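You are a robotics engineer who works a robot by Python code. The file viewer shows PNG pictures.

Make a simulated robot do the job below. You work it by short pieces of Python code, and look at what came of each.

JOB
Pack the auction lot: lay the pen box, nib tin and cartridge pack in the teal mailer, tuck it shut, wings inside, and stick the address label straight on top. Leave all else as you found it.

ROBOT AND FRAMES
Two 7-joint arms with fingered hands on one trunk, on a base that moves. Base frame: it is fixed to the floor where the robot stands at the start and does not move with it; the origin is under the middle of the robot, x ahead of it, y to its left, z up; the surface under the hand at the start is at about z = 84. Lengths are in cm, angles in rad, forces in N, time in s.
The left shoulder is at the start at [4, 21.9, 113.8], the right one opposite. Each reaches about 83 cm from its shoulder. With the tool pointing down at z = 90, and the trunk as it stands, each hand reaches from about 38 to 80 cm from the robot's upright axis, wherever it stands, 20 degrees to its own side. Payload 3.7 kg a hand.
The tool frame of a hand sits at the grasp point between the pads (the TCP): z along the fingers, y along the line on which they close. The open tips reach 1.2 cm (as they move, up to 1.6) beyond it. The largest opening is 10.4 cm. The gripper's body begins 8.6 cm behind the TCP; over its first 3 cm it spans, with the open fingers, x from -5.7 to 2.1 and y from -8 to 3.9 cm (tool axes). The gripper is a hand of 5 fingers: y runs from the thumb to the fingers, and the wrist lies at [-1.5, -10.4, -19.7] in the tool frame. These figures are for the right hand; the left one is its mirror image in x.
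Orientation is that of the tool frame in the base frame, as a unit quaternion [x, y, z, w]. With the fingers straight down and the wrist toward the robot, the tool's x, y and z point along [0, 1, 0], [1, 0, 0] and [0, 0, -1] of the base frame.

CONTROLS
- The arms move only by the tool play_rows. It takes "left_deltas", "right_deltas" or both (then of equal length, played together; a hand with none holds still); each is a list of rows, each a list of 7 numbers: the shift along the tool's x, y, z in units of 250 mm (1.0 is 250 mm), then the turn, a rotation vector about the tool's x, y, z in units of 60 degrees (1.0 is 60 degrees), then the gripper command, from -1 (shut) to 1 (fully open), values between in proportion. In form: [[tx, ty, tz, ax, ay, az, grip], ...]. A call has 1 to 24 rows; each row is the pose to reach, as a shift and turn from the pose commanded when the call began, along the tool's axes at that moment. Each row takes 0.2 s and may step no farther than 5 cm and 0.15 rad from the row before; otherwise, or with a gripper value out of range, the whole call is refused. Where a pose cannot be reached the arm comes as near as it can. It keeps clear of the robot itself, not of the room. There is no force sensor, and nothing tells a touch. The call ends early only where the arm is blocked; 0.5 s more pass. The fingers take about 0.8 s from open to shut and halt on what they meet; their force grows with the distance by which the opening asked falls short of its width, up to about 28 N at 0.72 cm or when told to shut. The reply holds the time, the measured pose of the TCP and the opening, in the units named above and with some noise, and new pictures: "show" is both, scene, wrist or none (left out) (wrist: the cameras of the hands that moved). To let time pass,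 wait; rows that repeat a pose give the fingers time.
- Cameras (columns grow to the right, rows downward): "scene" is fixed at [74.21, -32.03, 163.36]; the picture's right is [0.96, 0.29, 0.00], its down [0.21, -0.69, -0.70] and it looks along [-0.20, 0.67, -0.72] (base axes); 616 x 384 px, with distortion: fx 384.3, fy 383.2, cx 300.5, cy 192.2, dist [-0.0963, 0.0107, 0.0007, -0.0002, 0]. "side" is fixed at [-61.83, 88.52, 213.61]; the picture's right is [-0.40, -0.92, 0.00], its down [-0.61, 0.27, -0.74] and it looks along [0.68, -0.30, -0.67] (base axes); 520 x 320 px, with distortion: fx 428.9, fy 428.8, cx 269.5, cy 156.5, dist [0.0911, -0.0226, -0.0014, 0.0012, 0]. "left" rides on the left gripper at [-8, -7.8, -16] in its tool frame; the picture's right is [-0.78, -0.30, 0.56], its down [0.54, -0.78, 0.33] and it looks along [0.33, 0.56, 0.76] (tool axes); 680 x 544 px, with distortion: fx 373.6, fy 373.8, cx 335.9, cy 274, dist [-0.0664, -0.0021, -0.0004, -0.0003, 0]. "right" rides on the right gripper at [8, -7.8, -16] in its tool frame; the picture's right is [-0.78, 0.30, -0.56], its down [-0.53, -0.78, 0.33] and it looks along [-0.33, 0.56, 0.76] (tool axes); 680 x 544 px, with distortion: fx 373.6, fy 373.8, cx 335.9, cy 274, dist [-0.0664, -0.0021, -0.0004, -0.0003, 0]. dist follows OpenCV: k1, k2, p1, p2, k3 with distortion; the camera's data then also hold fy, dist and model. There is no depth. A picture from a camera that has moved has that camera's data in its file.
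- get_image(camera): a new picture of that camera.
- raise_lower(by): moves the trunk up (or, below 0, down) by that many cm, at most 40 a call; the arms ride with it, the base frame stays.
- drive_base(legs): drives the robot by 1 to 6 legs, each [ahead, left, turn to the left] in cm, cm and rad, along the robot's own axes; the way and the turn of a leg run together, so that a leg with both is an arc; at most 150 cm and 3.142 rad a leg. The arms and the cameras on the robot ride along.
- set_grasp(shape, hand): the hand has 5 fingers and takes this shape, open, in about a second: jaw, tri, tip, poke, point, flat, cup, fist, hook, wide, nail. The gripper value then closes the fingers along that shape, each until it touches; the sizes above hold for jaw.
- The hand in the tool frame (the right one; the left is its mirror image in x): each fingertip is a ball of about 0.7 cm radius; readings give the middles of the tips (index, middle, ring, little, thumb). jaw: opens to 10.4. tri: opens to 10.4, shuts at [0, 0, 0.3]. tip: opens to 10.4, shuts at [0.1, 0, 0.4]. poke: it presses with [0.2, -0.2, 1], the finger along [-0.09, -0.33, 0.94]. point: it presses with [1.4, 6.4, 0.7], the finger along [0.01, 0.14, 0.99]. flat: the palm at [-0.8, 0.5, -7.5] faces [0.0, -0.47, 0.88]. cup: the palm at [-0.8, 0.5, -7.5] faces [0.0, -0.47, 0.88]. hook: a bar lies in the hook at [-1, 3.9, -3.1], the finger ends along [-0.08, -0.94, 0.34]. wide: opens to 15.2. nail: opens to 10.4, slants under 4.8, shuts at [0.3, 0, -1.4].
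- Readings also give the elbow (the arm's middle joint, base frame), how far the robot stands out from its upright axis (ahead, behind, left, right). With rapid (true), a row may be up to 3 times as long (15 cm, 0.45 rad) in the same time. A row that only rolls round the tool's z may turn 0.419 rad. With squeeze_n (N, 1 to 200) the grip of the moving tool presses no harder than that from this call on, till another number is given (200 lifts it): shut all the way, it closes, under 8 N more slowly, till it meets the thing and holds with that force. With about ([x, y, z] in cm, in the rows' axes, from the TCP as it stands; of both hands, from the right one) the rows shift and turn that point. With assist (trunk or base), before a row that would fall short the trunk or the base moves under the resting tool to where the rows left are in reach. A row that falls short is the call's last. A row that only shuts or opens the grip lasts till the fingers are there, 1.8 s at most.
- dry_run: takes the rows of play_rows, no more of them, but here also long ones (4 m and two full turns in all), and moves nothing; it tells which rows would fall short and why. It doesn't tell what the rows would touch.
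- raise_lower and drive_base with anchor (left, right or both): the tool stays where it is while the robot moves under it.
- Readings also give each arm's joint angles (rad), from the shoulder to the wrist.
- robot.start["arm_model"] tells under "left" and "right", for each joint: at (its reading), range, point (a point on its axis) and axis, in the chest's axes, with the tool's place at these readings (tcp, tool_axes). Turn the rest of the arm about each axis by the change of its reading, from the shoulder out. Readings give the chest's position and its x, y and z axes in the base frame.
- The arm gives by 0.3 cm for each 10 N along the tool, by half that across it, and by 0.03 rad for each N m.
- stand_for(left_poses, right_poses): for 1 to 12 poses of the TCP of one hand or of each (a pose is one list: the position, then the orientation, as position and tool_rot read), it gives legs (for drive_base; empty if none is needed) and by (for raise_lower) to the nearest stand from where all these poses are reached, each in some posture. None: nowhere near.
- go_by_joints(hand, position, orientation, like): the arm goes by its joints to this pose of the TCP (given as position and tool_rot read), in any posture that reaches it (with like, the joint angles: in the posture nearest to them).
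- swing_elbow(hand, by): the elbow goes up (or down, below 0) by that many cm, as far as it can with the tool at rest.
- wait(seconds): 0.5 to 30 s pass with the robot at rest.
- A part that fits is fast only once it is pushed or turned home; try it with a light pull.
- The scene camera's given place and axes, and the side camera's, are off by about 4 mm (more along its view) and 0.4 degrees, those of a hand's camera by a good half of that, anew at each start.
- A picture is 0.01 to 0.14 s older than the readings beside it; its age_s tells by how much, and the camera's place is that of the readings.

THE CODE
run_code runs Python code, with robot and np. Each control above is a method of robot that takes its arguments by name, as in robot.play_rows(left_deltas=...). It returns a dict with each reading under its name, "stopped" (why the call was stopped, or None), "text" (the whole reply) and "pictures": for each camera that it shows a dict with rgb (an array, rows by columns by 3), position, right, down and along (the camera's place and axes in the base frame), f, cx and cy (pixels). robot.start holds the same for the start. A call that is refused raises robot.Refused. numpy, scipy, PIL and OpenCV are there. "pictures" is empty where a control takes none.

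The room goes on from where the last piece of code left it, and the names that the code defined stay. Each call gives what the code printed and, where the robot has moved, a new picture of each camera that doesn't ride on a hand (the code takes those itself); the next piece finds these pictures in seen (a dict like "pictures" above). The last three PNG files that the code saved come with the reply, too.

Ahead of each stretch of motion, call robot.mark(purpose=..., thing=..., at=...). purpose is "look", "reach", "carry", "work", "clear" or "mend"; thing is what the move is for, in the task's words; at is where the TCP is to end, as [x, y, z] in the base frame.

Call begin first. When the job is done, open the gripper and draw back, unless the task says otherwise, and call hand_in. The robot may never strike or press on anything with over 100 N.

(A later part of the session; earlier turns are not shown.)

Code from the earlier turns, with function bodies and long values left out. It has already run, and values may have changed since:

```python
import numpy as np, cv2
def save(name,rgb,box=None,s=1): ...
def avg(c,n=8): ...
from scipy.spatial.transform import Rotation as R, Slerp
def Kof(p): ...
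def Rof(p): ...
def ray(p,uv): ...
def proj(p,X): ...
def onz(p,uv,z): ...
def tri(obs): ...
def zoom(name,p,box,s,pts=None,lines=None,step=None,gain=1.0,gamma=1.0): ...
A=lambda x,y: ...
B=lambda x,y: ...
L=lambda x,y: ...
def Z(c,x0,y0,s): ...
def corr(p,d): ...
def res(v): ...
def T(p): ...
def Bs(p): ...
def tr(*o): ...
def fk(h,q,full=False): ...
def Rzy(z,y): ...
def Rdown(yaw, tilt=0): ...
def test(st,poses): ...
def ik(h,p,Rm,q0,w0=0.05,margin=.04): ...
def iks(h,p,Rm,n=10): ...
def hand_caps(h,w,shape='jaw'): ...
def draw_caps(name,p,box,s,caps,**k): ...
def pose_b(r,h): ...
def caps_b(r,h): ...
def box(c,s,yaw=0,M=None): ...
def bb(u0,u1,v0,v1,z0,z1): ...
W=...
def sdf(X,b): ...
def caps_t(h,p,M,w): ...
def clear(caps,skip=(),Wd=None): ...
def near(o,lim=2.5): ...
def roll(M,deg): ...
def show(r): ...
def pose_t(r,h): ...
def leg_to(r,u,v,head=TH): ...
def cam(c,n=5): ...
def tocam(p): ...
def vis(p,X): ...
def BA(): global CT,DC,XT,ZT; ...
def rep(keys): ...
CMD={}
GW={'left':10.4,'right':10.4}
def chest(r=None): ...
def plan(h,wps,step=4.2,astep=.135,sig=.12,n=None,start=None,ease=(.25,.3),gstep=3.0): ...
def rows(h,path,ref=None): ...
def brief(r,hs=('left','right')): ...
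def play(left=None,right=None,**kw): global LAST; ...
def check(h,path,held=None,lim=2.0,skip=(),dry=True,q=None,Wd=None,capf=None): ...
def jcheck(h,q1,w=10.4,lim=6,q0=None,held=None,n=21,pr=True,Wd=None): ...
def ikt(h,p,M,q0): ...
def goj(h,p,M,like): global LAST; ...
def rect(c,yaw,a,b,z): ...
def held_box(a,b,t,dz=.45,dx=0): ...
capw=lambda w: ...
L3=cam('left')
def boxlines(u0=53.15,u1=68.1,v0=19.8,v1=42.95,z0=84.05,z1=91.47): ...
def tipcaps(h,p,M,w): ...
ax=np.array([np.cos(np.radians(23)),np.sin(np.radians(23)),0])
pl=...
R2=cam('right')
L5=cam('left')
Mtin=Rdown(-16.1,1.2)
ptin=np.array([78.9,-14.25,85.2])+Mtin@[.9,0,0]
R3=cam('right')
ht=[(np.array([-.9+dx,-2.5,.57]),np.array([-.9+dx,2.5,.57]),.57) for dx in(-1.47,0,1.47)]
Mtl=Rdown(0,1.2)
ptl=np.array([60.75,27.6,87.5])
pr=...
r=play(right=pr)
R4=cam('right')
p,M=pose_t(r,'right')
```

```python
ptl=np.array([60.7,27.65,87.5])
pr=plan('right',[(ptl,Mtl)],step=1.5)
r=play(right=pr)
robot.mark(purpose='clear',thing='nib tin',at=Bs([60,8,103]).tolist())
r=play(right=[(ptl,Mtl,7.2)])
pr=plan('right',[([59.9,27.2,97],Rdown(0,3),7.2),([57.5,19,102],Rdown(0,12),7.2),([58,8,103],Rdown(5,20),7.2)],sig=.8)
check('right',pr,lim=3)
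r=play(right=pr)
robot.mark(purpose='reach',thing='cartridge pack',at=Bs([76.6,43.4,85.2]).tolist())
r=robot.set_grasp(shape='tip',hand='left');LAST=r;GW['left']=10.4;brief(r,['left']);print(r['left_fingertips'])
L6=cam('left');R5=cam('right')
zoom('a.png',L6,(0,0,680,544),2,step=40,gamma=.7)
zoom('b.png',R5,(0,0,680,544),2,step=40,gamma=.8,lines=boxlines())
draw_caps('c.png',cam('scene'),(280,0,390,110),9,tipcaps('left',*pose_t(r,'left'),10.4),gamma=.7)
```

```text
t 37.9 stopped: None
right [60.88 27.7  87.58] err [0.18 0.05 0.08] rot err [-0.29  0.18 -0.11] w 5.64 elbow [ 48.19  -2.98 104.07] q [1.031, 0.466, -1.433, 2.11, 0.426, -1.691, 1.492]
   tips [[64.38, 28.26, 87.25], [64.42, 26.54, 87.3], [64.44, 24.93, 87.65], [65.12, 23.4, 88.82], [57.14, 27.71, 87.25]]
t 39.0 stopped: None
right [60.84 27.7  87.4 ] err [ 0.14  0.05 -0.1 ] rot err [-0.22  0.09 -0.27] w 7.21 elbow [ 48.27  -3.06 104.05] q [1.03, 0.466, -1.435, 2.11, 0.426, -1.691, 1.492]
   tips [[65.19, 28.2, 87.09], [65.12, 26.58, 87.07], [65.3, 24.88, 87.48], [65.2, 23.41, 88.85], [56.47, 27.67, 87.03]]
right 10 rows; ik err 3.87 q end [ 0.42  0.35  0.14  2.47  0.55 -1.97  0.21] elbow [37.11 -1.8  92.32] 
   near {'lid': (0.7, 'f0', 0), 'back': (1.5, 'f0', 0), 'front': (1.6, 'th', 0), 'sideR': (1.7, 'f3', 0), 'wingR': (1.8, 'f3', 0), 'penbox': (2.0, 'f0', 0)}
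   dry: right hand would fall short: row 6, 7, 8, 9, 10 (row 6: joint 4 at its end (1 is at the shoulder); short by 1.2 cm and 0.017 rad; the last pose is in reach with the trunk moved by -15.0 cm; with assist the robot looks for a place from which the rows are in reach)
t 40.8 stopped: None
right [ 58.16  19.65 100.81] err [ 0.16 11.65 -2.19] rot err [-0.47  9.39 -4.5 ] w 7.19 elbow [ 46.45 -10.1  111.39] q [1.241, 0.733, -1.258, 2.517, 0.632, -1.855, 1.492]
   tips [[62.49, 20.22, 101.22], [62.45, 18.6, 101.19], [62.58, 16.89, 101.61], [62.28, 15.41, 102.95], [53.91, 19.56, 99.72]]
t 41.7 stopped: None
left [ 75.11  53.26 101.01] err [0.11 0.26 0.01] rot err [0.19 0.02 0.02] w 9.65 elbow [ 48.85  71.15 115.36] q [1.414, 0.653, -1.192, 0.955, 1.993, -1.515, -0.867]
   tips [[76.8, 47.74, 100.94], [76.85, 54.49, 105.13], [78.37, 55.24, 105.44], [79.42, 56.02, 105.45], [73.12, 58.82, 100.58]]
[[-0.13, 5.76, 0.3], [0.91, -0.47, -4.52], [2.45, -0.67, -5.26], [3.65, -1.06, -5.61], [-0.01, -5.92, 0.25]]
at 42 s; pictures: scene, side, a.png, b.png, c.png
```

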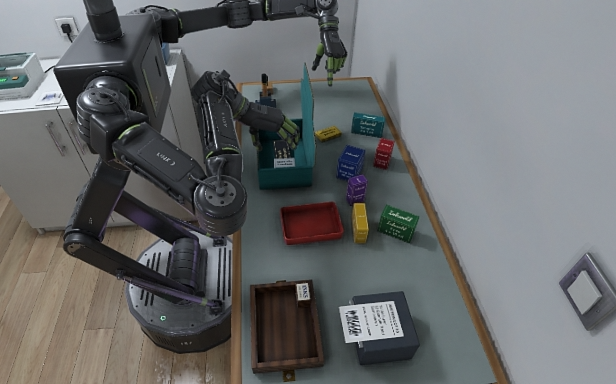

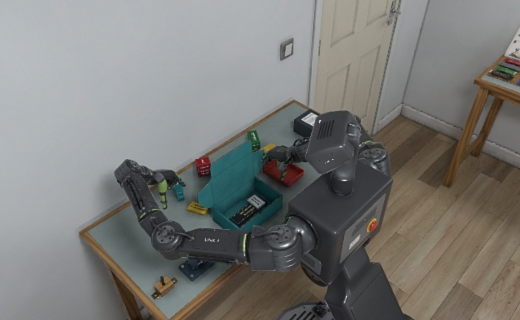

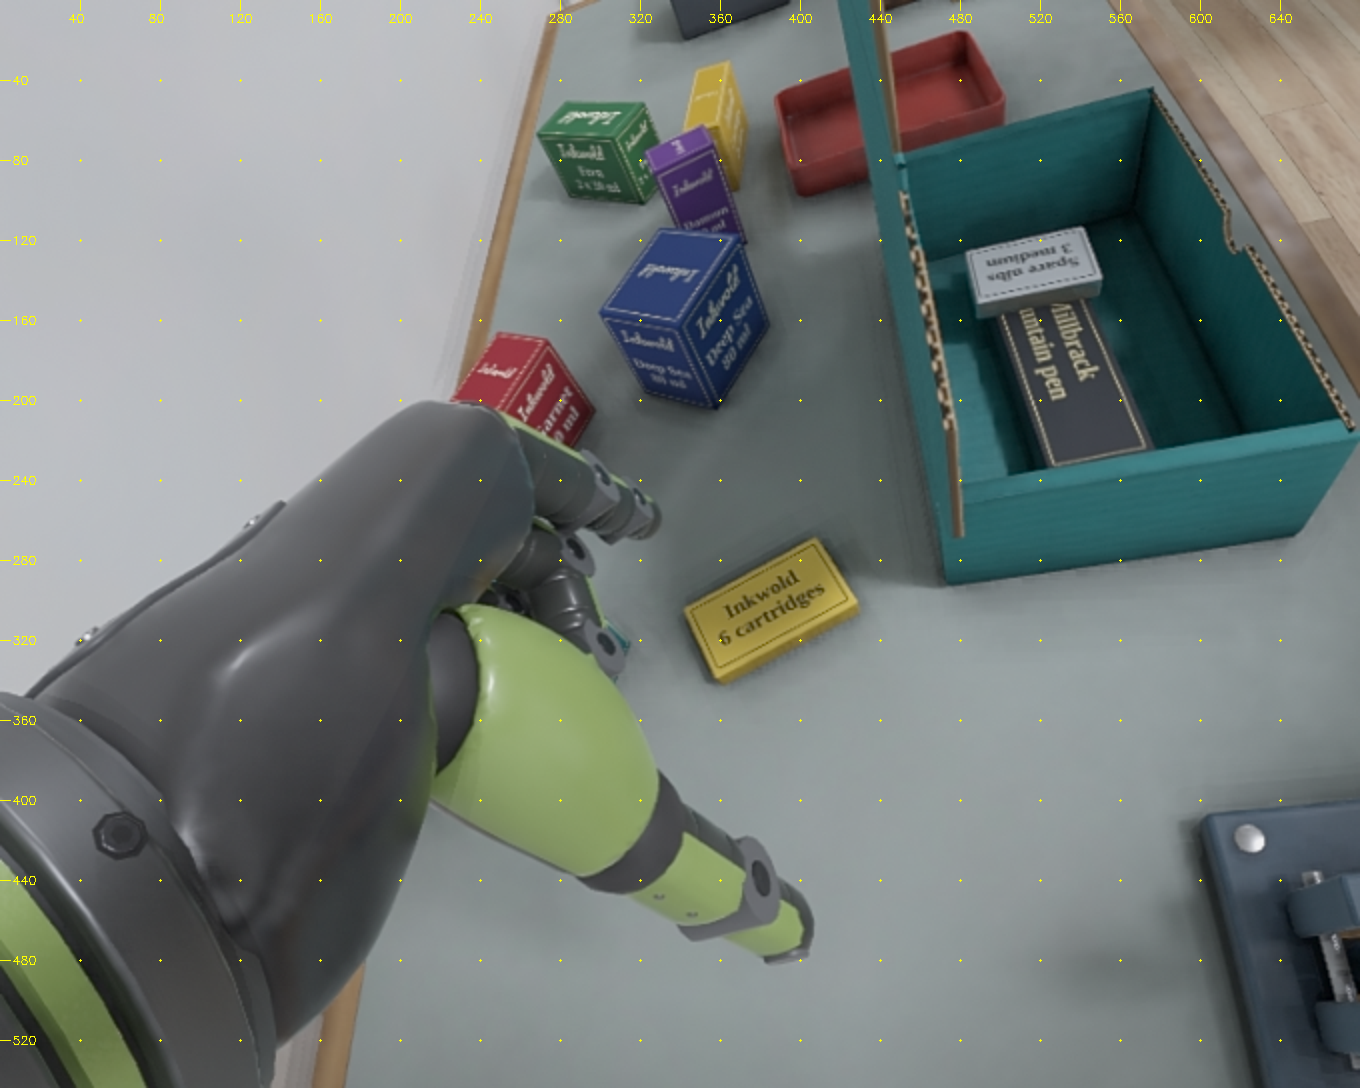

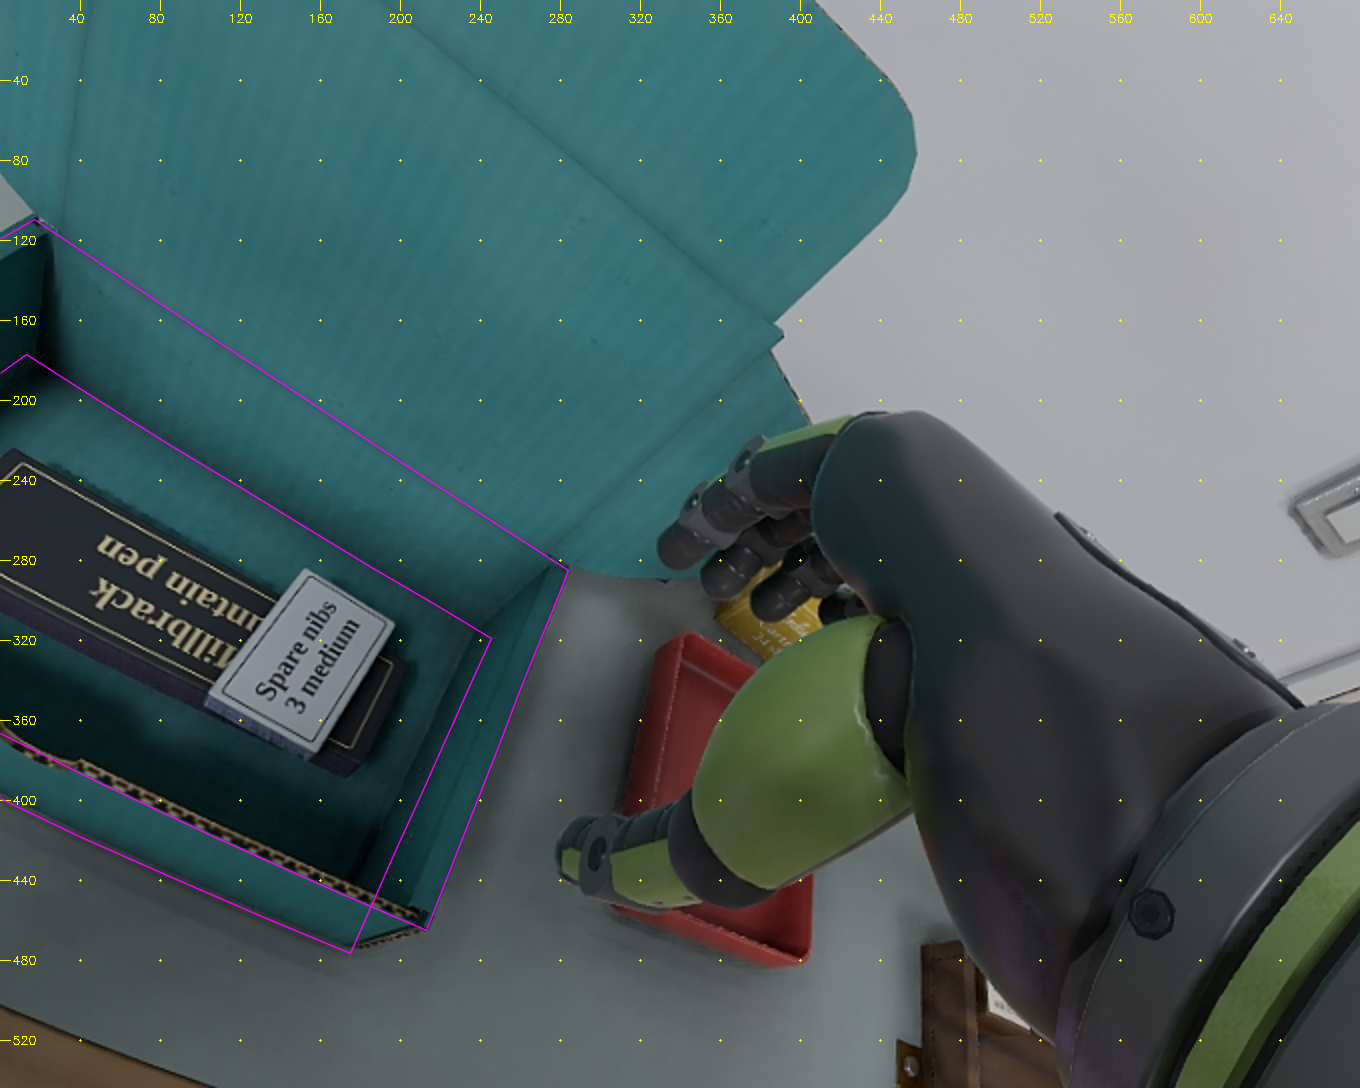

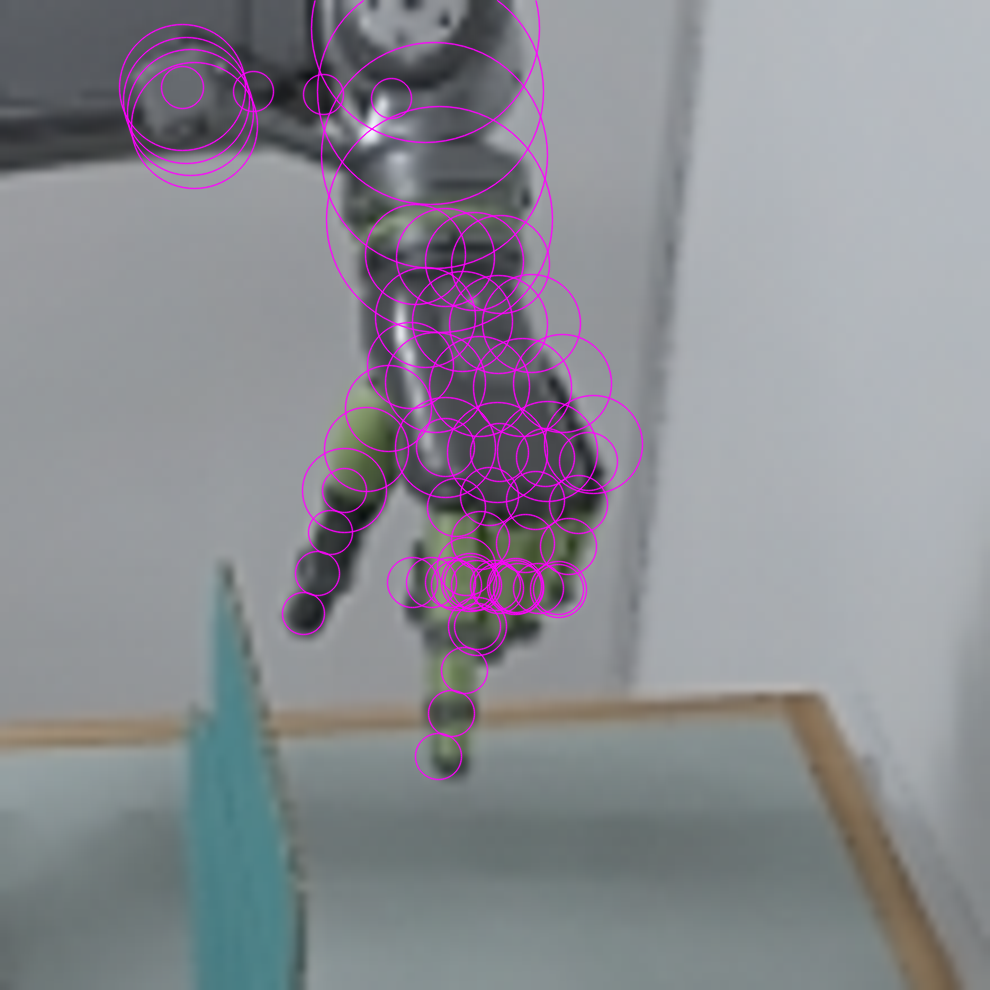

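```python
CMD['right']=pose_t(LAST,'right')
def tipcaps(h,p,M,w):
    s=np.array([1 if h=='right' else -1,1,1]);C=[]
    for n,a,b,r in hand_caps(h,w):
        if n in('f1','f2','f3'): continue
        if n=='palm' and a[0]*s[0]<-4: a=a+np.array([.6,0,0])*s
        if n=='f0' and b[2]>0: b=np.array([.12,w/2+.65,.3])*s;r=.72
        if n=='th' and b[2]>0: b=np.array([0,-w/2-.7,.3]);r=.72
        C.append((n,a,b,r))
    for i,(x,t) in enumerate([(-1.0,(-.9,-.5,-4.5)),(-2.8,(-2.45,-.7,-5.3)),(-4.5,(-3.65,-1.1,-5.6))]):
        k=np.array([x,2.8-.3*i,-4.0-.6*i])*s
        C+=[('c%d'%i,np.array([x,2,-9])*s,k,1.0),('c%d'%i,k,np.array(t)*s,.9)]
    return [(n,p+M@a,p+M@b,r) for n,a,b,r in C]
W['wingL']=bb(67.6,68.3,41.6,48.3,92,104)
pc=np.array([76.6,43.42,84.82])
for yaw in(-67,-71):
  for ro in(-13,-16,-19):
    for off in(0,.6):
        M=roll(Rdown(yaw,0),ro);p=pc+ax*off-M@[0,0,.3]
        q,e=ikt('left',p,M,[1.1,.2,-.3,.6,1,-1.5,-1.2])
        print(yaw,ro,off,round(e,2),round(q[3],2),near(clear(tipcaps('left',p,M,6),('table',)),2.5))
Mpk=roll(Rdown(-69,0),-16);ppk=pc+ax*.3-Mpk@[0,0,.3]
pl=plan('left',[([77,46,94],Mpk,6.6),(ppk+[0,0,3],Mpk,6.0)],sig=.8,gstep=1.5)
check('left',pl+[(ppk,Mpk,6)],lim=3,capf=tipcaps)
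pr=plan('right',[([61,9,102],Rdown(10,8),7.2),([68,3,101],Rdown(25,10),7.2)],n=len(pl))
check('right',pr,lim=4)
```

```text
-67 -13 0 0.0 0.87 {'wingL': (-0.5, 'cam'), 'teal': (0.4, 'c2')}
-67 -13 0.6 0.0 0.82 {'teal': (-0.1, 'c2'), 'wingL': (0.1, 'cam')}
-67 -16 0 0.0 0.78 {'teal': (0.1, 'c2'), 'wingL': (0.4, 'cam')}
-67 -16 0.6 0.0 0.72 {'teal': (-0.4, 'c2'), 'wingL': (1.0, 'cam')}
-67 -19 0 0.0 0.67 {'teal': (-0.2, 'c2'), 'wingL': (1.4, 'cam')}
-67 -19 0.6 0.0 0.6 {'teal': (-0.6, 'c2'), 'wingL': (2.0, 'cam')}
-71 -13 0 0.0 0.8 {'wingL': (0.1, 'cam'), 'teal': (0.5, 'c2')}
-71 -13 0.6 0.0 0.74 {'teal': (-0.1, 'c2'), 'wingL': (0.7, 'cam')}
-71 -16 0 0.0 0.69 {'teal': (0.1, 'c2'), 'wingL': (1.0, 'cam')}
-71 -16 0.6 0.0 0.62 {'teal': (-0.5, 'c2'), 'wingL': (1.6, 'cam')}
-71 -19 0 0.0 0.55 {'teal': (-0.3, 'c2'), 'wingL': (1.9, 'cam')}
-71 -19 0.6 0.0 0.46 {'teal': (-0.8, 'c2')}
left 7 rows; ik err 0.0 q end [ 1.21  0.36 -1.26  0.7   1.91 -1.25 -0.97] elbow [ 51.56  62.74 108.65] 
   near {'teal': (-0.2, 'c2', 6), 'table': (0.0, 'th', 6), 'wingL': (1.0, 'cam', 6)}
   dry: every row is in reach
right 6 rows; ik err 0.92 q end [ 0.57  1.06 -0.31  2.03  1.15 -1.22  0.18] elbow [ 33.53 -18.11 106.29] 
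   near {'wingR': (2.7, 'f0', 1), 'lid': (3.9, 'f0', 0)}
   dry: every row is in reach
at 42 s; pictures: scene, side
```

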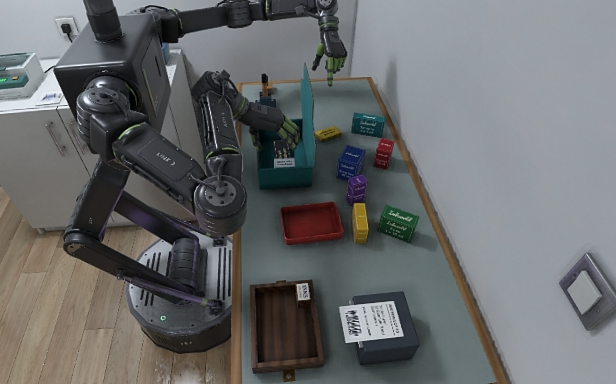

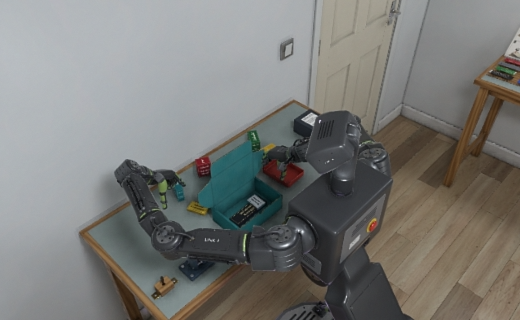

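```python
def okdry(**pp):
    t=robot.dry_run(**{h+'_deltas':rows(h,p[:24]) for h,p in pp.items()})['text'].split('\n')[0]
    if 'every row is in reach' not in t: raise RuntimeError(t)
_play=play
def play(left=None,right=None,**kw):
    PP={h:list(p) for h,p in(('left',left),('right',right)) if p};n=max(map(len,PP.values()))
    okdry(**{h:p+[p[-1]]*(n-len(p)) for h,p in PP.items()})
    return _play(left,right,**kw)
Mpk=roll(Rdown(-73,0),-15.5);ppk=pc-ax*.55-Mpk@[0,0,.3]
pl=plan('left',[([76.3,46,94],Mpk,6.6),(ppk+[0,0,2.5],Mpk,5.8)],sig=.8,gstep=1.5)
check('left',pl+[(ppk,Mpk,5.8)],lim=3,capf=tipcaps,dry=False)
pr=plan('right',[([61,9,102],Rdown(10,8),7.2),([68,3,101],Rdown(25,10),7.2)],n=len(pl))
r=play(left=pl,right=pr)
L7=cam('left')
zoom('a.png',L7,(0,0,680,544),2,step=40,gamma=.7,lines=[rect([76.6,43.42],23,7.75,4.25,85.17)])
zoom('b.png',cam('scene'),(280,30,400,160),8,gamma=.7)
zoom('c.png',cam('side'),(130,130,250,240),8,gamma=.7)
```

```text
left 7 rows; ik err 0.0 q end [ 1.21  0.36 -1.26  0.72  1.91 -1.28 -1.01] elbow [ 51.58  62.64 108.63] 
   near {'table': (0.0, 'th', 6), 'wingL': (0.6, 'cam', 6), 'teal': (0.8, 'c2', 6)}
t 44.3 stopped: None
left [76.35 43.24 87.75] err [0.18 0.02 0.14] rot err [-0.14  0.03 -0.03] w 5.85 elbow [ 51.57  63.14 109.93] q [1.248, 0.384, -1.264, 0.77, 1.918, -1.307, -0.958]
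   tips [[77.29, 39.76, 87.36], [78.41, 44.32, 92.01], [79.83, 45.11, 92.38], [81.07, 45.53, 92.74], [75.14, 46.75, 87.44]]
right [ 68.02   3.21 100.88] err [ 0.02  0.21 -0.12] rot err [ 0.04 -0.09 -0.32] w 7.19 elbow [ 32.27 -21.03 115.61] q [1.145, 1.323, -1.091, 2.037, 1.26, -0.883, 0.337]
   tips [[71.74, 5.5, 101.26], [72.37, 4.01, 101.22], [73.19, 2.51, 101.64], [73.53, 1.04, 102.98], [64.17, 1.39, 99.83]]
at 44 s; pictures: scene, side, a.png, b.png, c.png
```

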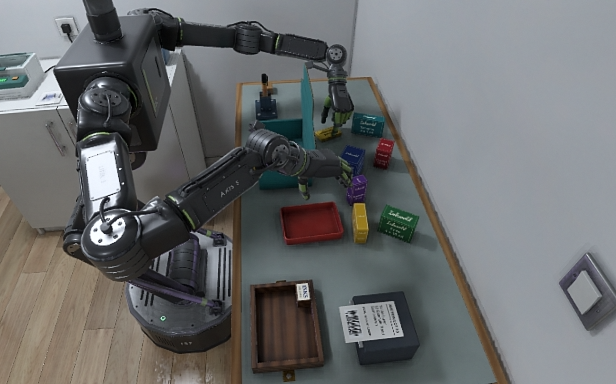

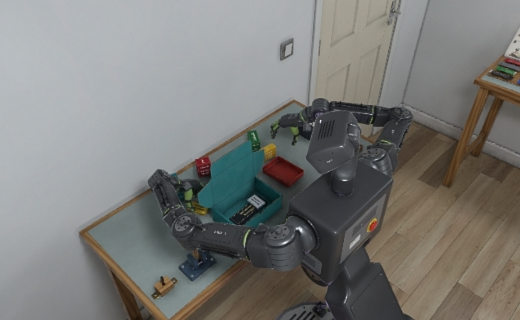

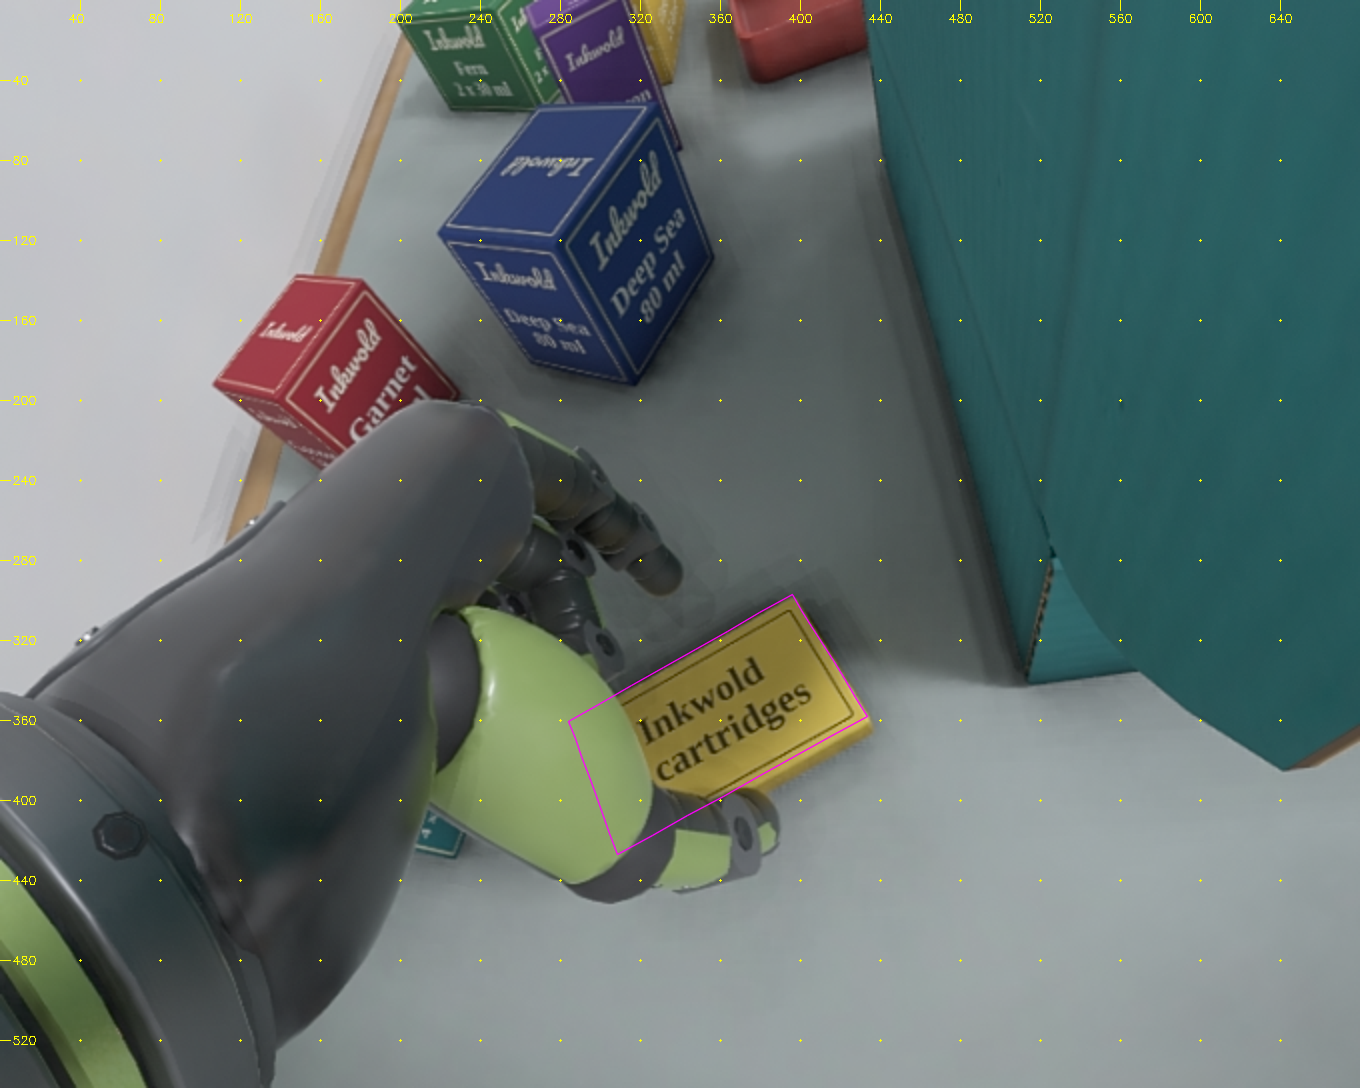

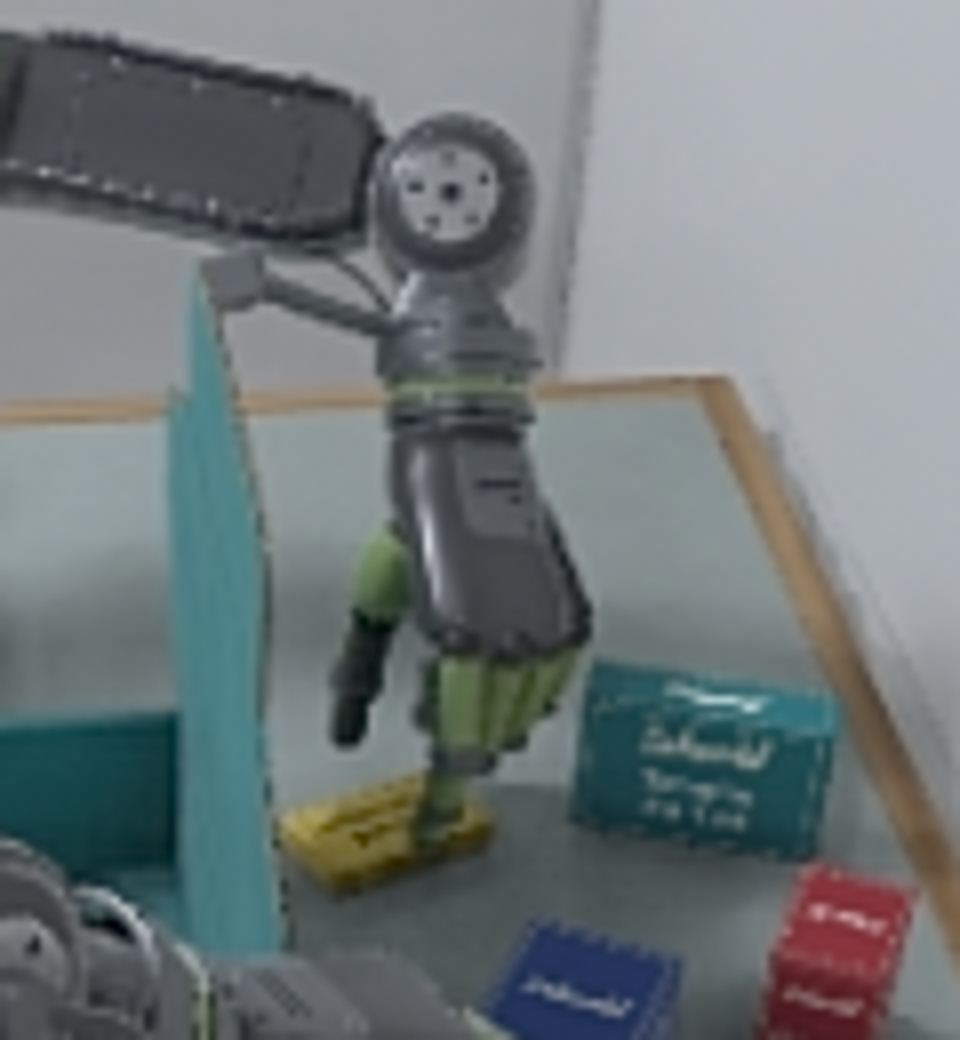

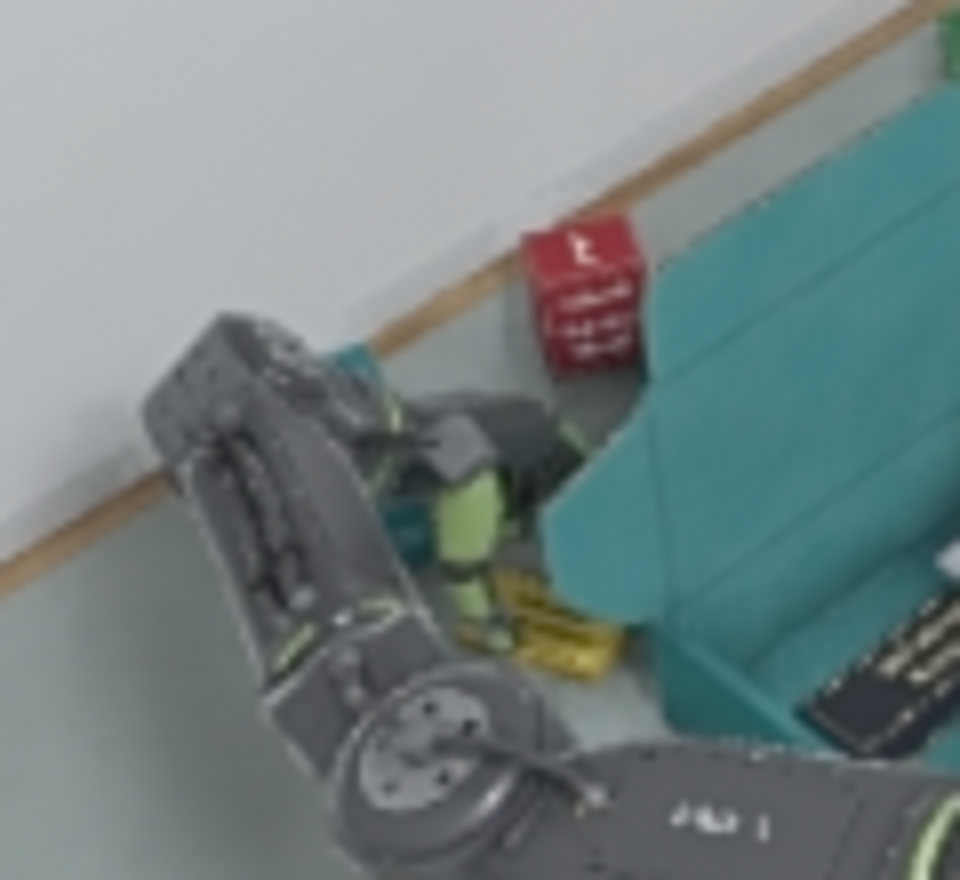

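```python
ppk=CMD['left'][0]+[-.05,0,-2.58]
pl=plan('left',[(ppk,Mpk,5.8)],step=1.6)
r=play(left=pl+[(ppk,Mpk,0)],squeeze_n=8)
L8=cam('left')
zoom('a.png',L8,(200,200,520,480),3.5,step=40,gamma=.7,lines=[rect([76.6,43.42],23,7.75,4.25,85.17)])
p,M=pose_t(r,'left')
Mpack=R.from_euler('z',23,degrees=True).as_matrix();cpk=np.array([76.6,43.42,84.61])
relp=M.T@(cpk-p);relM=M.T@Mpack;print(relp)
hk=[(relp+relM@[-3.3,y,0],relp+relM@[3.3,y,0],.56) for y in(-1.57,0,1.57)]
W['tin']=bb(57.7,63.9,24.7,28.8,86.2,87.4)
Mkl=R.from_euler('z',90,degrees=True).as_matrix()@relM.T;pkl=np.array([60.6,33.6,86.2+.56+.05])-Mkl@relp
def yawed(M,d): return R.from_euler('z',d,degrees=True).as_matrix()@M
pl=plan('left',[(ppk+[0,.5,5],Mpk),([75,52,100],Mpk),([67,57,104],yawed(Mkl,-50)),([57,48,103.5],yawed(Mkl,-10)),([58.8,34,99],Mkl),(pkl+[-.1,0,2.2],Mkl)],sig=.9)
check('left',pl+[(pkl,Mkl,0)],held=hk,lim=3,capf=lambda h,p,M,g:tipcaps(h,p,M,4.3))
```

```text
t 46.5 stopped: None
left [76.25 43.1  85.23] err [ 0.13 -0.13  0.2 ] rot err [ 0.2   0.12 -0.08] w 4.09 elbow [ 51.47  62.44 108.9 ] q [1.211, 0.354, -1.255, 0.71, 1.906, -1.29, -1.011]
   tips [[76.9, 40.78, 84.85], [78.31, 44.15, 89.5], [79.74, 44.94, 89.86], [80.98, 45.36, 90.23], [75.13, 46.22, 84.92]]
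[ 0.58 -0.2   0.48]
left 21 rows; ik err 0.0 q end [ 1.09  0.62 -1.5   2.13  0.51 -1.25  1.56] elbow [ 46.71  69.95 106.48] 
   near {'penbox': (0.0, 'held', 20), 'wingL': (0.7, 'cam', 0), 'tin': (0.9, 'held', 20), 'table': (1.1, 'held', 0), 'teal': (1.1, 'c2', 0), 'lid': (1.5, 'f0', 20), 'back': (1.9, 'f0', 20), 'sideL': (2.2, 'c2', 20), 'front': (2.5, 'th', 20)}
   dry: every row is in reach
at 46 s; pictures: scene, side, a.png
```

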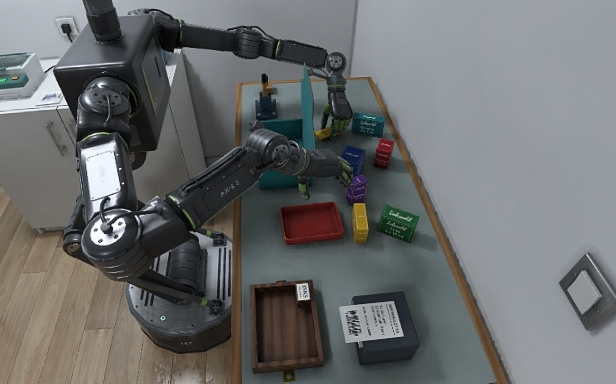

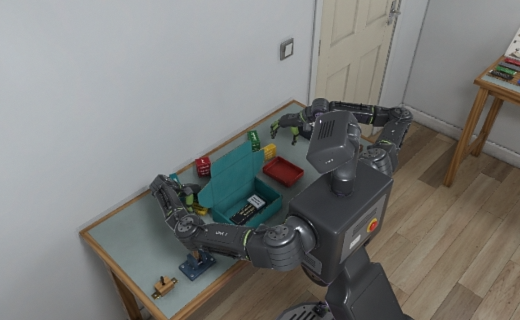

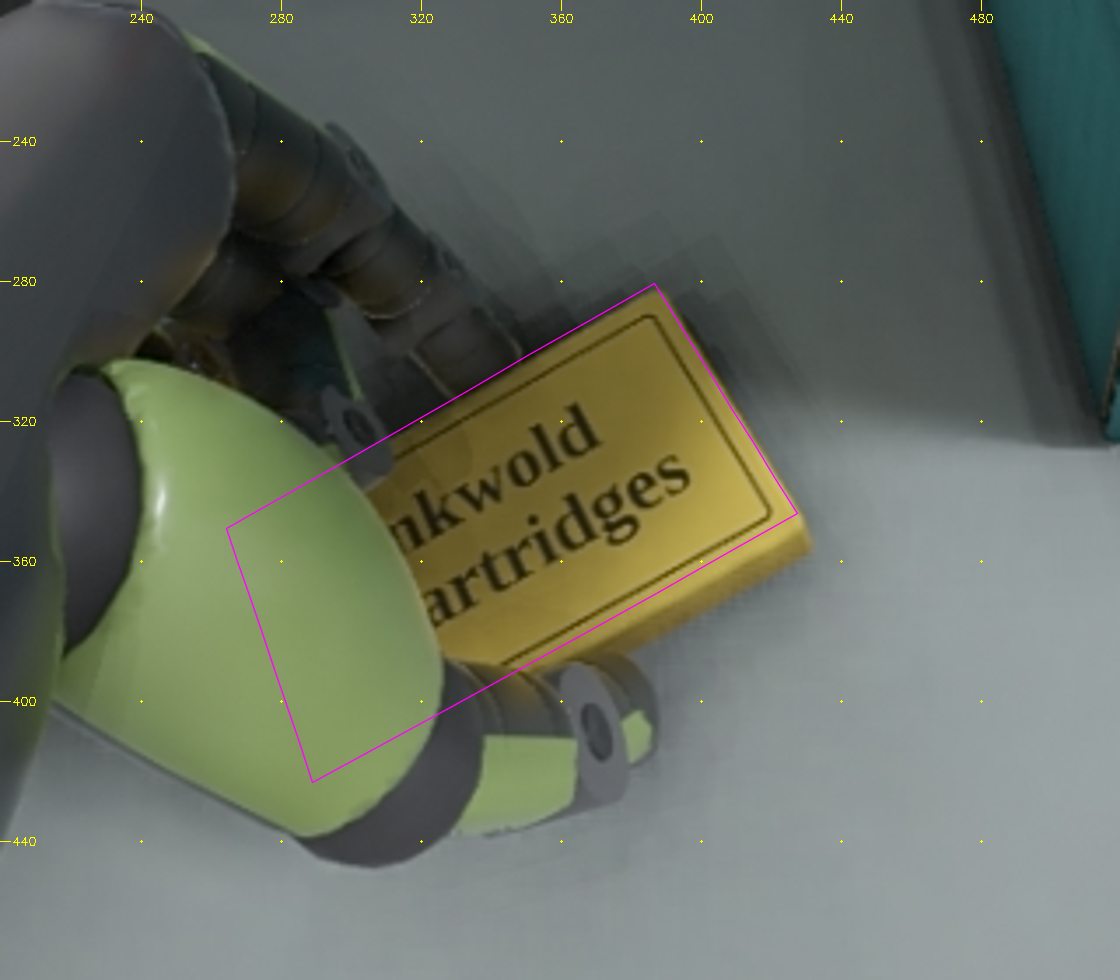

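```python
robot.mark(purpose='carry',thing='cartridge pack',at=Bs(pkl).tolist())
r=play(left=pl)
L9=cam('left');p,M=pose_t(r,'left')
def prect(c,Mo,a,b,dz): return [c+Mo@[a/2*i,b/2*j,dz] for i,j in[(1,1),(1,-1),(-1,-1),(-1,1),(1,1)]]
zoom('a.png',L9,(0,0,680,544),2,step=40,gamma=.7,lines=boxlines()+[prect(p+M@relp,M@relM,7.75,4.25,.56),rect([60.6,31.4],91.5,16.4,4.6,86.2)])
```

```text
t 51.0 stopped: None
left [60.62 33.11 89.66] err [-0.03 -0.04  0.03] rot err [-0.06  0.13 -0.34] w 3.84 elbow [ 47.66  70.28 108.75] q [1.203, 0.623, -1.543, 2.162, 0.593, -1.271, 1.602]
   tips [[62.87, 32.73, 89.23], [60.59, 35.48, 94.9], [60.6, 37.29, 95.17], [60.66, 38.54, 95.31], [57.48, 33.33, 89.37]]
at 51 s; pictures: scene, side, a.png
```

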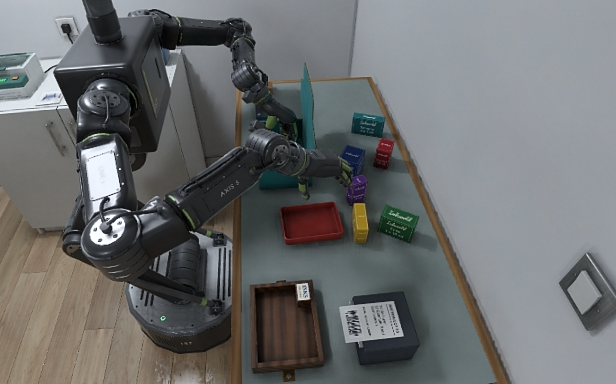

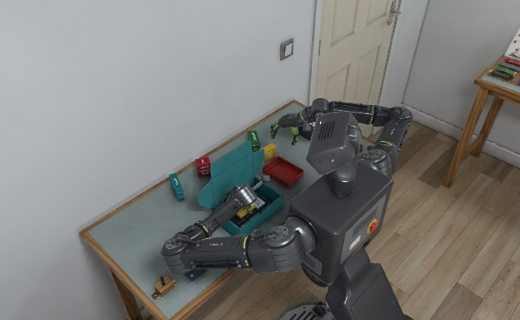

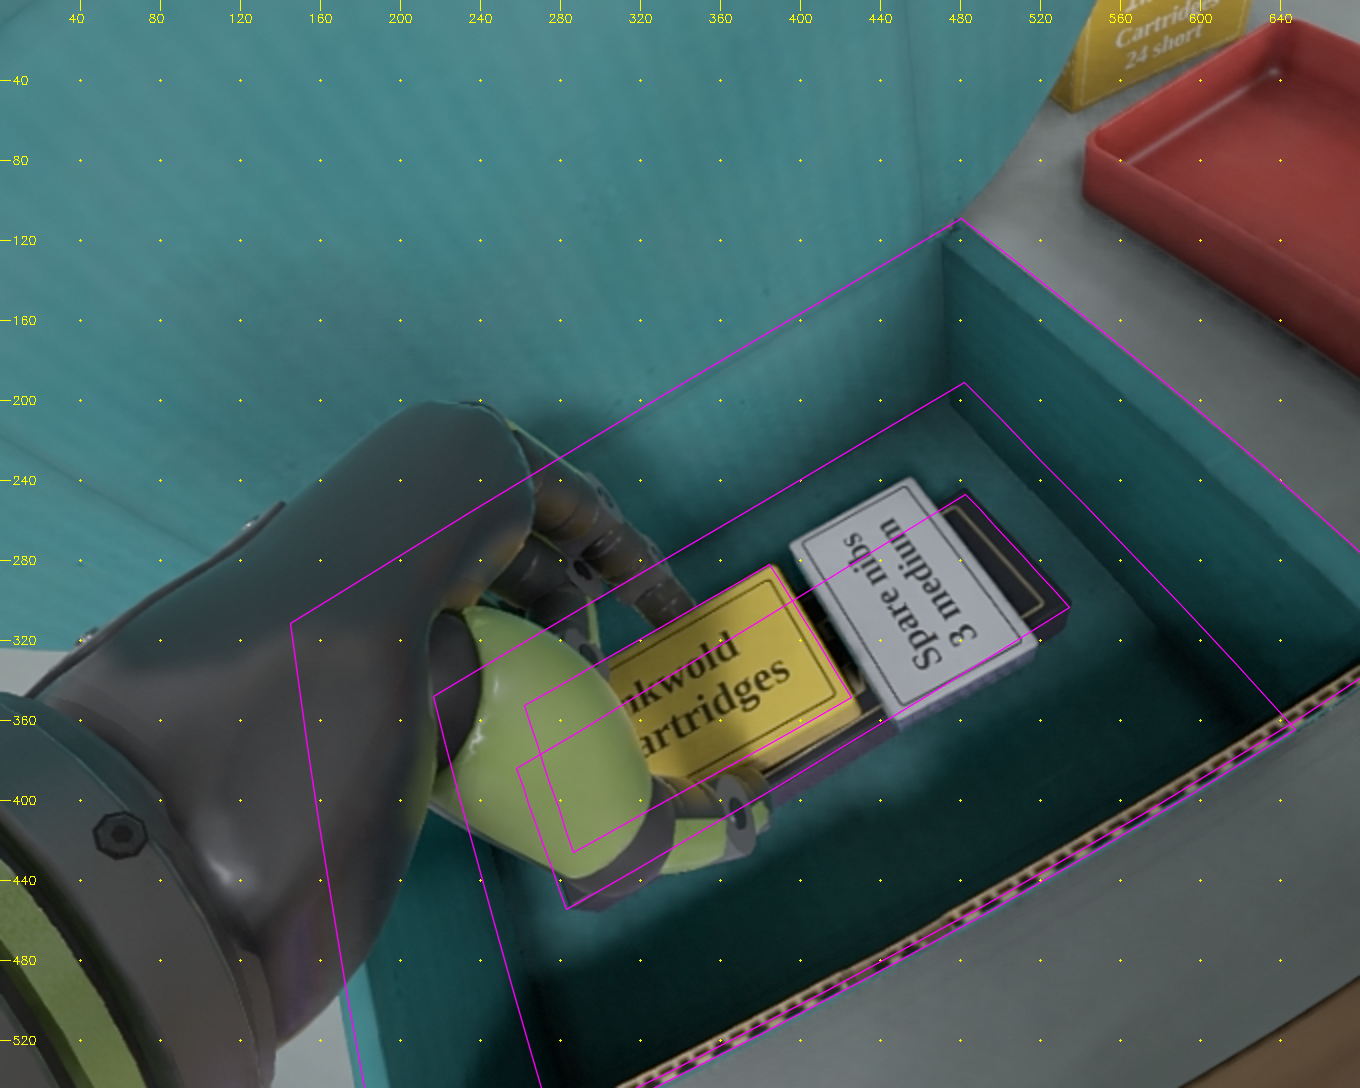

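```python
pkl=pkl+[.05,0,-.03]
r=play(left=plan('left',[(pkl,Mkl)],step=1.5))
robot.mark(purpose='clear',thing='cartridge pack',at=Bs([59,40,100]).tolist())
r=play(left=[(pkl,Mkl,5.8)])
L10=cam('left')
zoom('a.png',L10,(0,0,680,544),1.6,step=40,gamma=.7,lines=boxlines())
zoom('b.png',R5,(200,0,480,320),4,step=20,gamma=.8)
zoom('c.png',L3,(340,0,600,220),4.5,step=20,gamma=.8)
```

```text
t 52.3 stopped: None
left [60.79 33.06 87.5 ] err [-0.02 -0.09  0.1 ] rot err [0.06 0.01 0.26] w 3.91 elbow [ 47.28  70.11 107.74] q [1.162, 0.62, -1.576, 2.128, 0.531, -1.232, 1.618]
   tips [[63.04, 32.71, 87.08], [60.77, 35.36, 92.65], [60.69, 37.13, 92.75], [60.61, 38.41, 93.12], [57.64, 33.25, 87.21]]
t 53.6 stopped: None
left [60.9  33.17 87.49] err [0.09 0.01 0.09] rot err [0.04 0.24 0.06] w 5.89 elbow [ 47.65  70.14 108.09] q [1.162, 0.618, -1.578, 2.126, 0.531, -1.234, 1.62]
   tips [[64.49, 32.66, 87.12], [60.75, 35.39, 91.92], [60.75, 37.14, 92.43], [60.6, 38.36, 92.6], [57.19, 33.43, 87.28]]
at 54 s; pictures: scene, side, a.png, b.png, c.png
```

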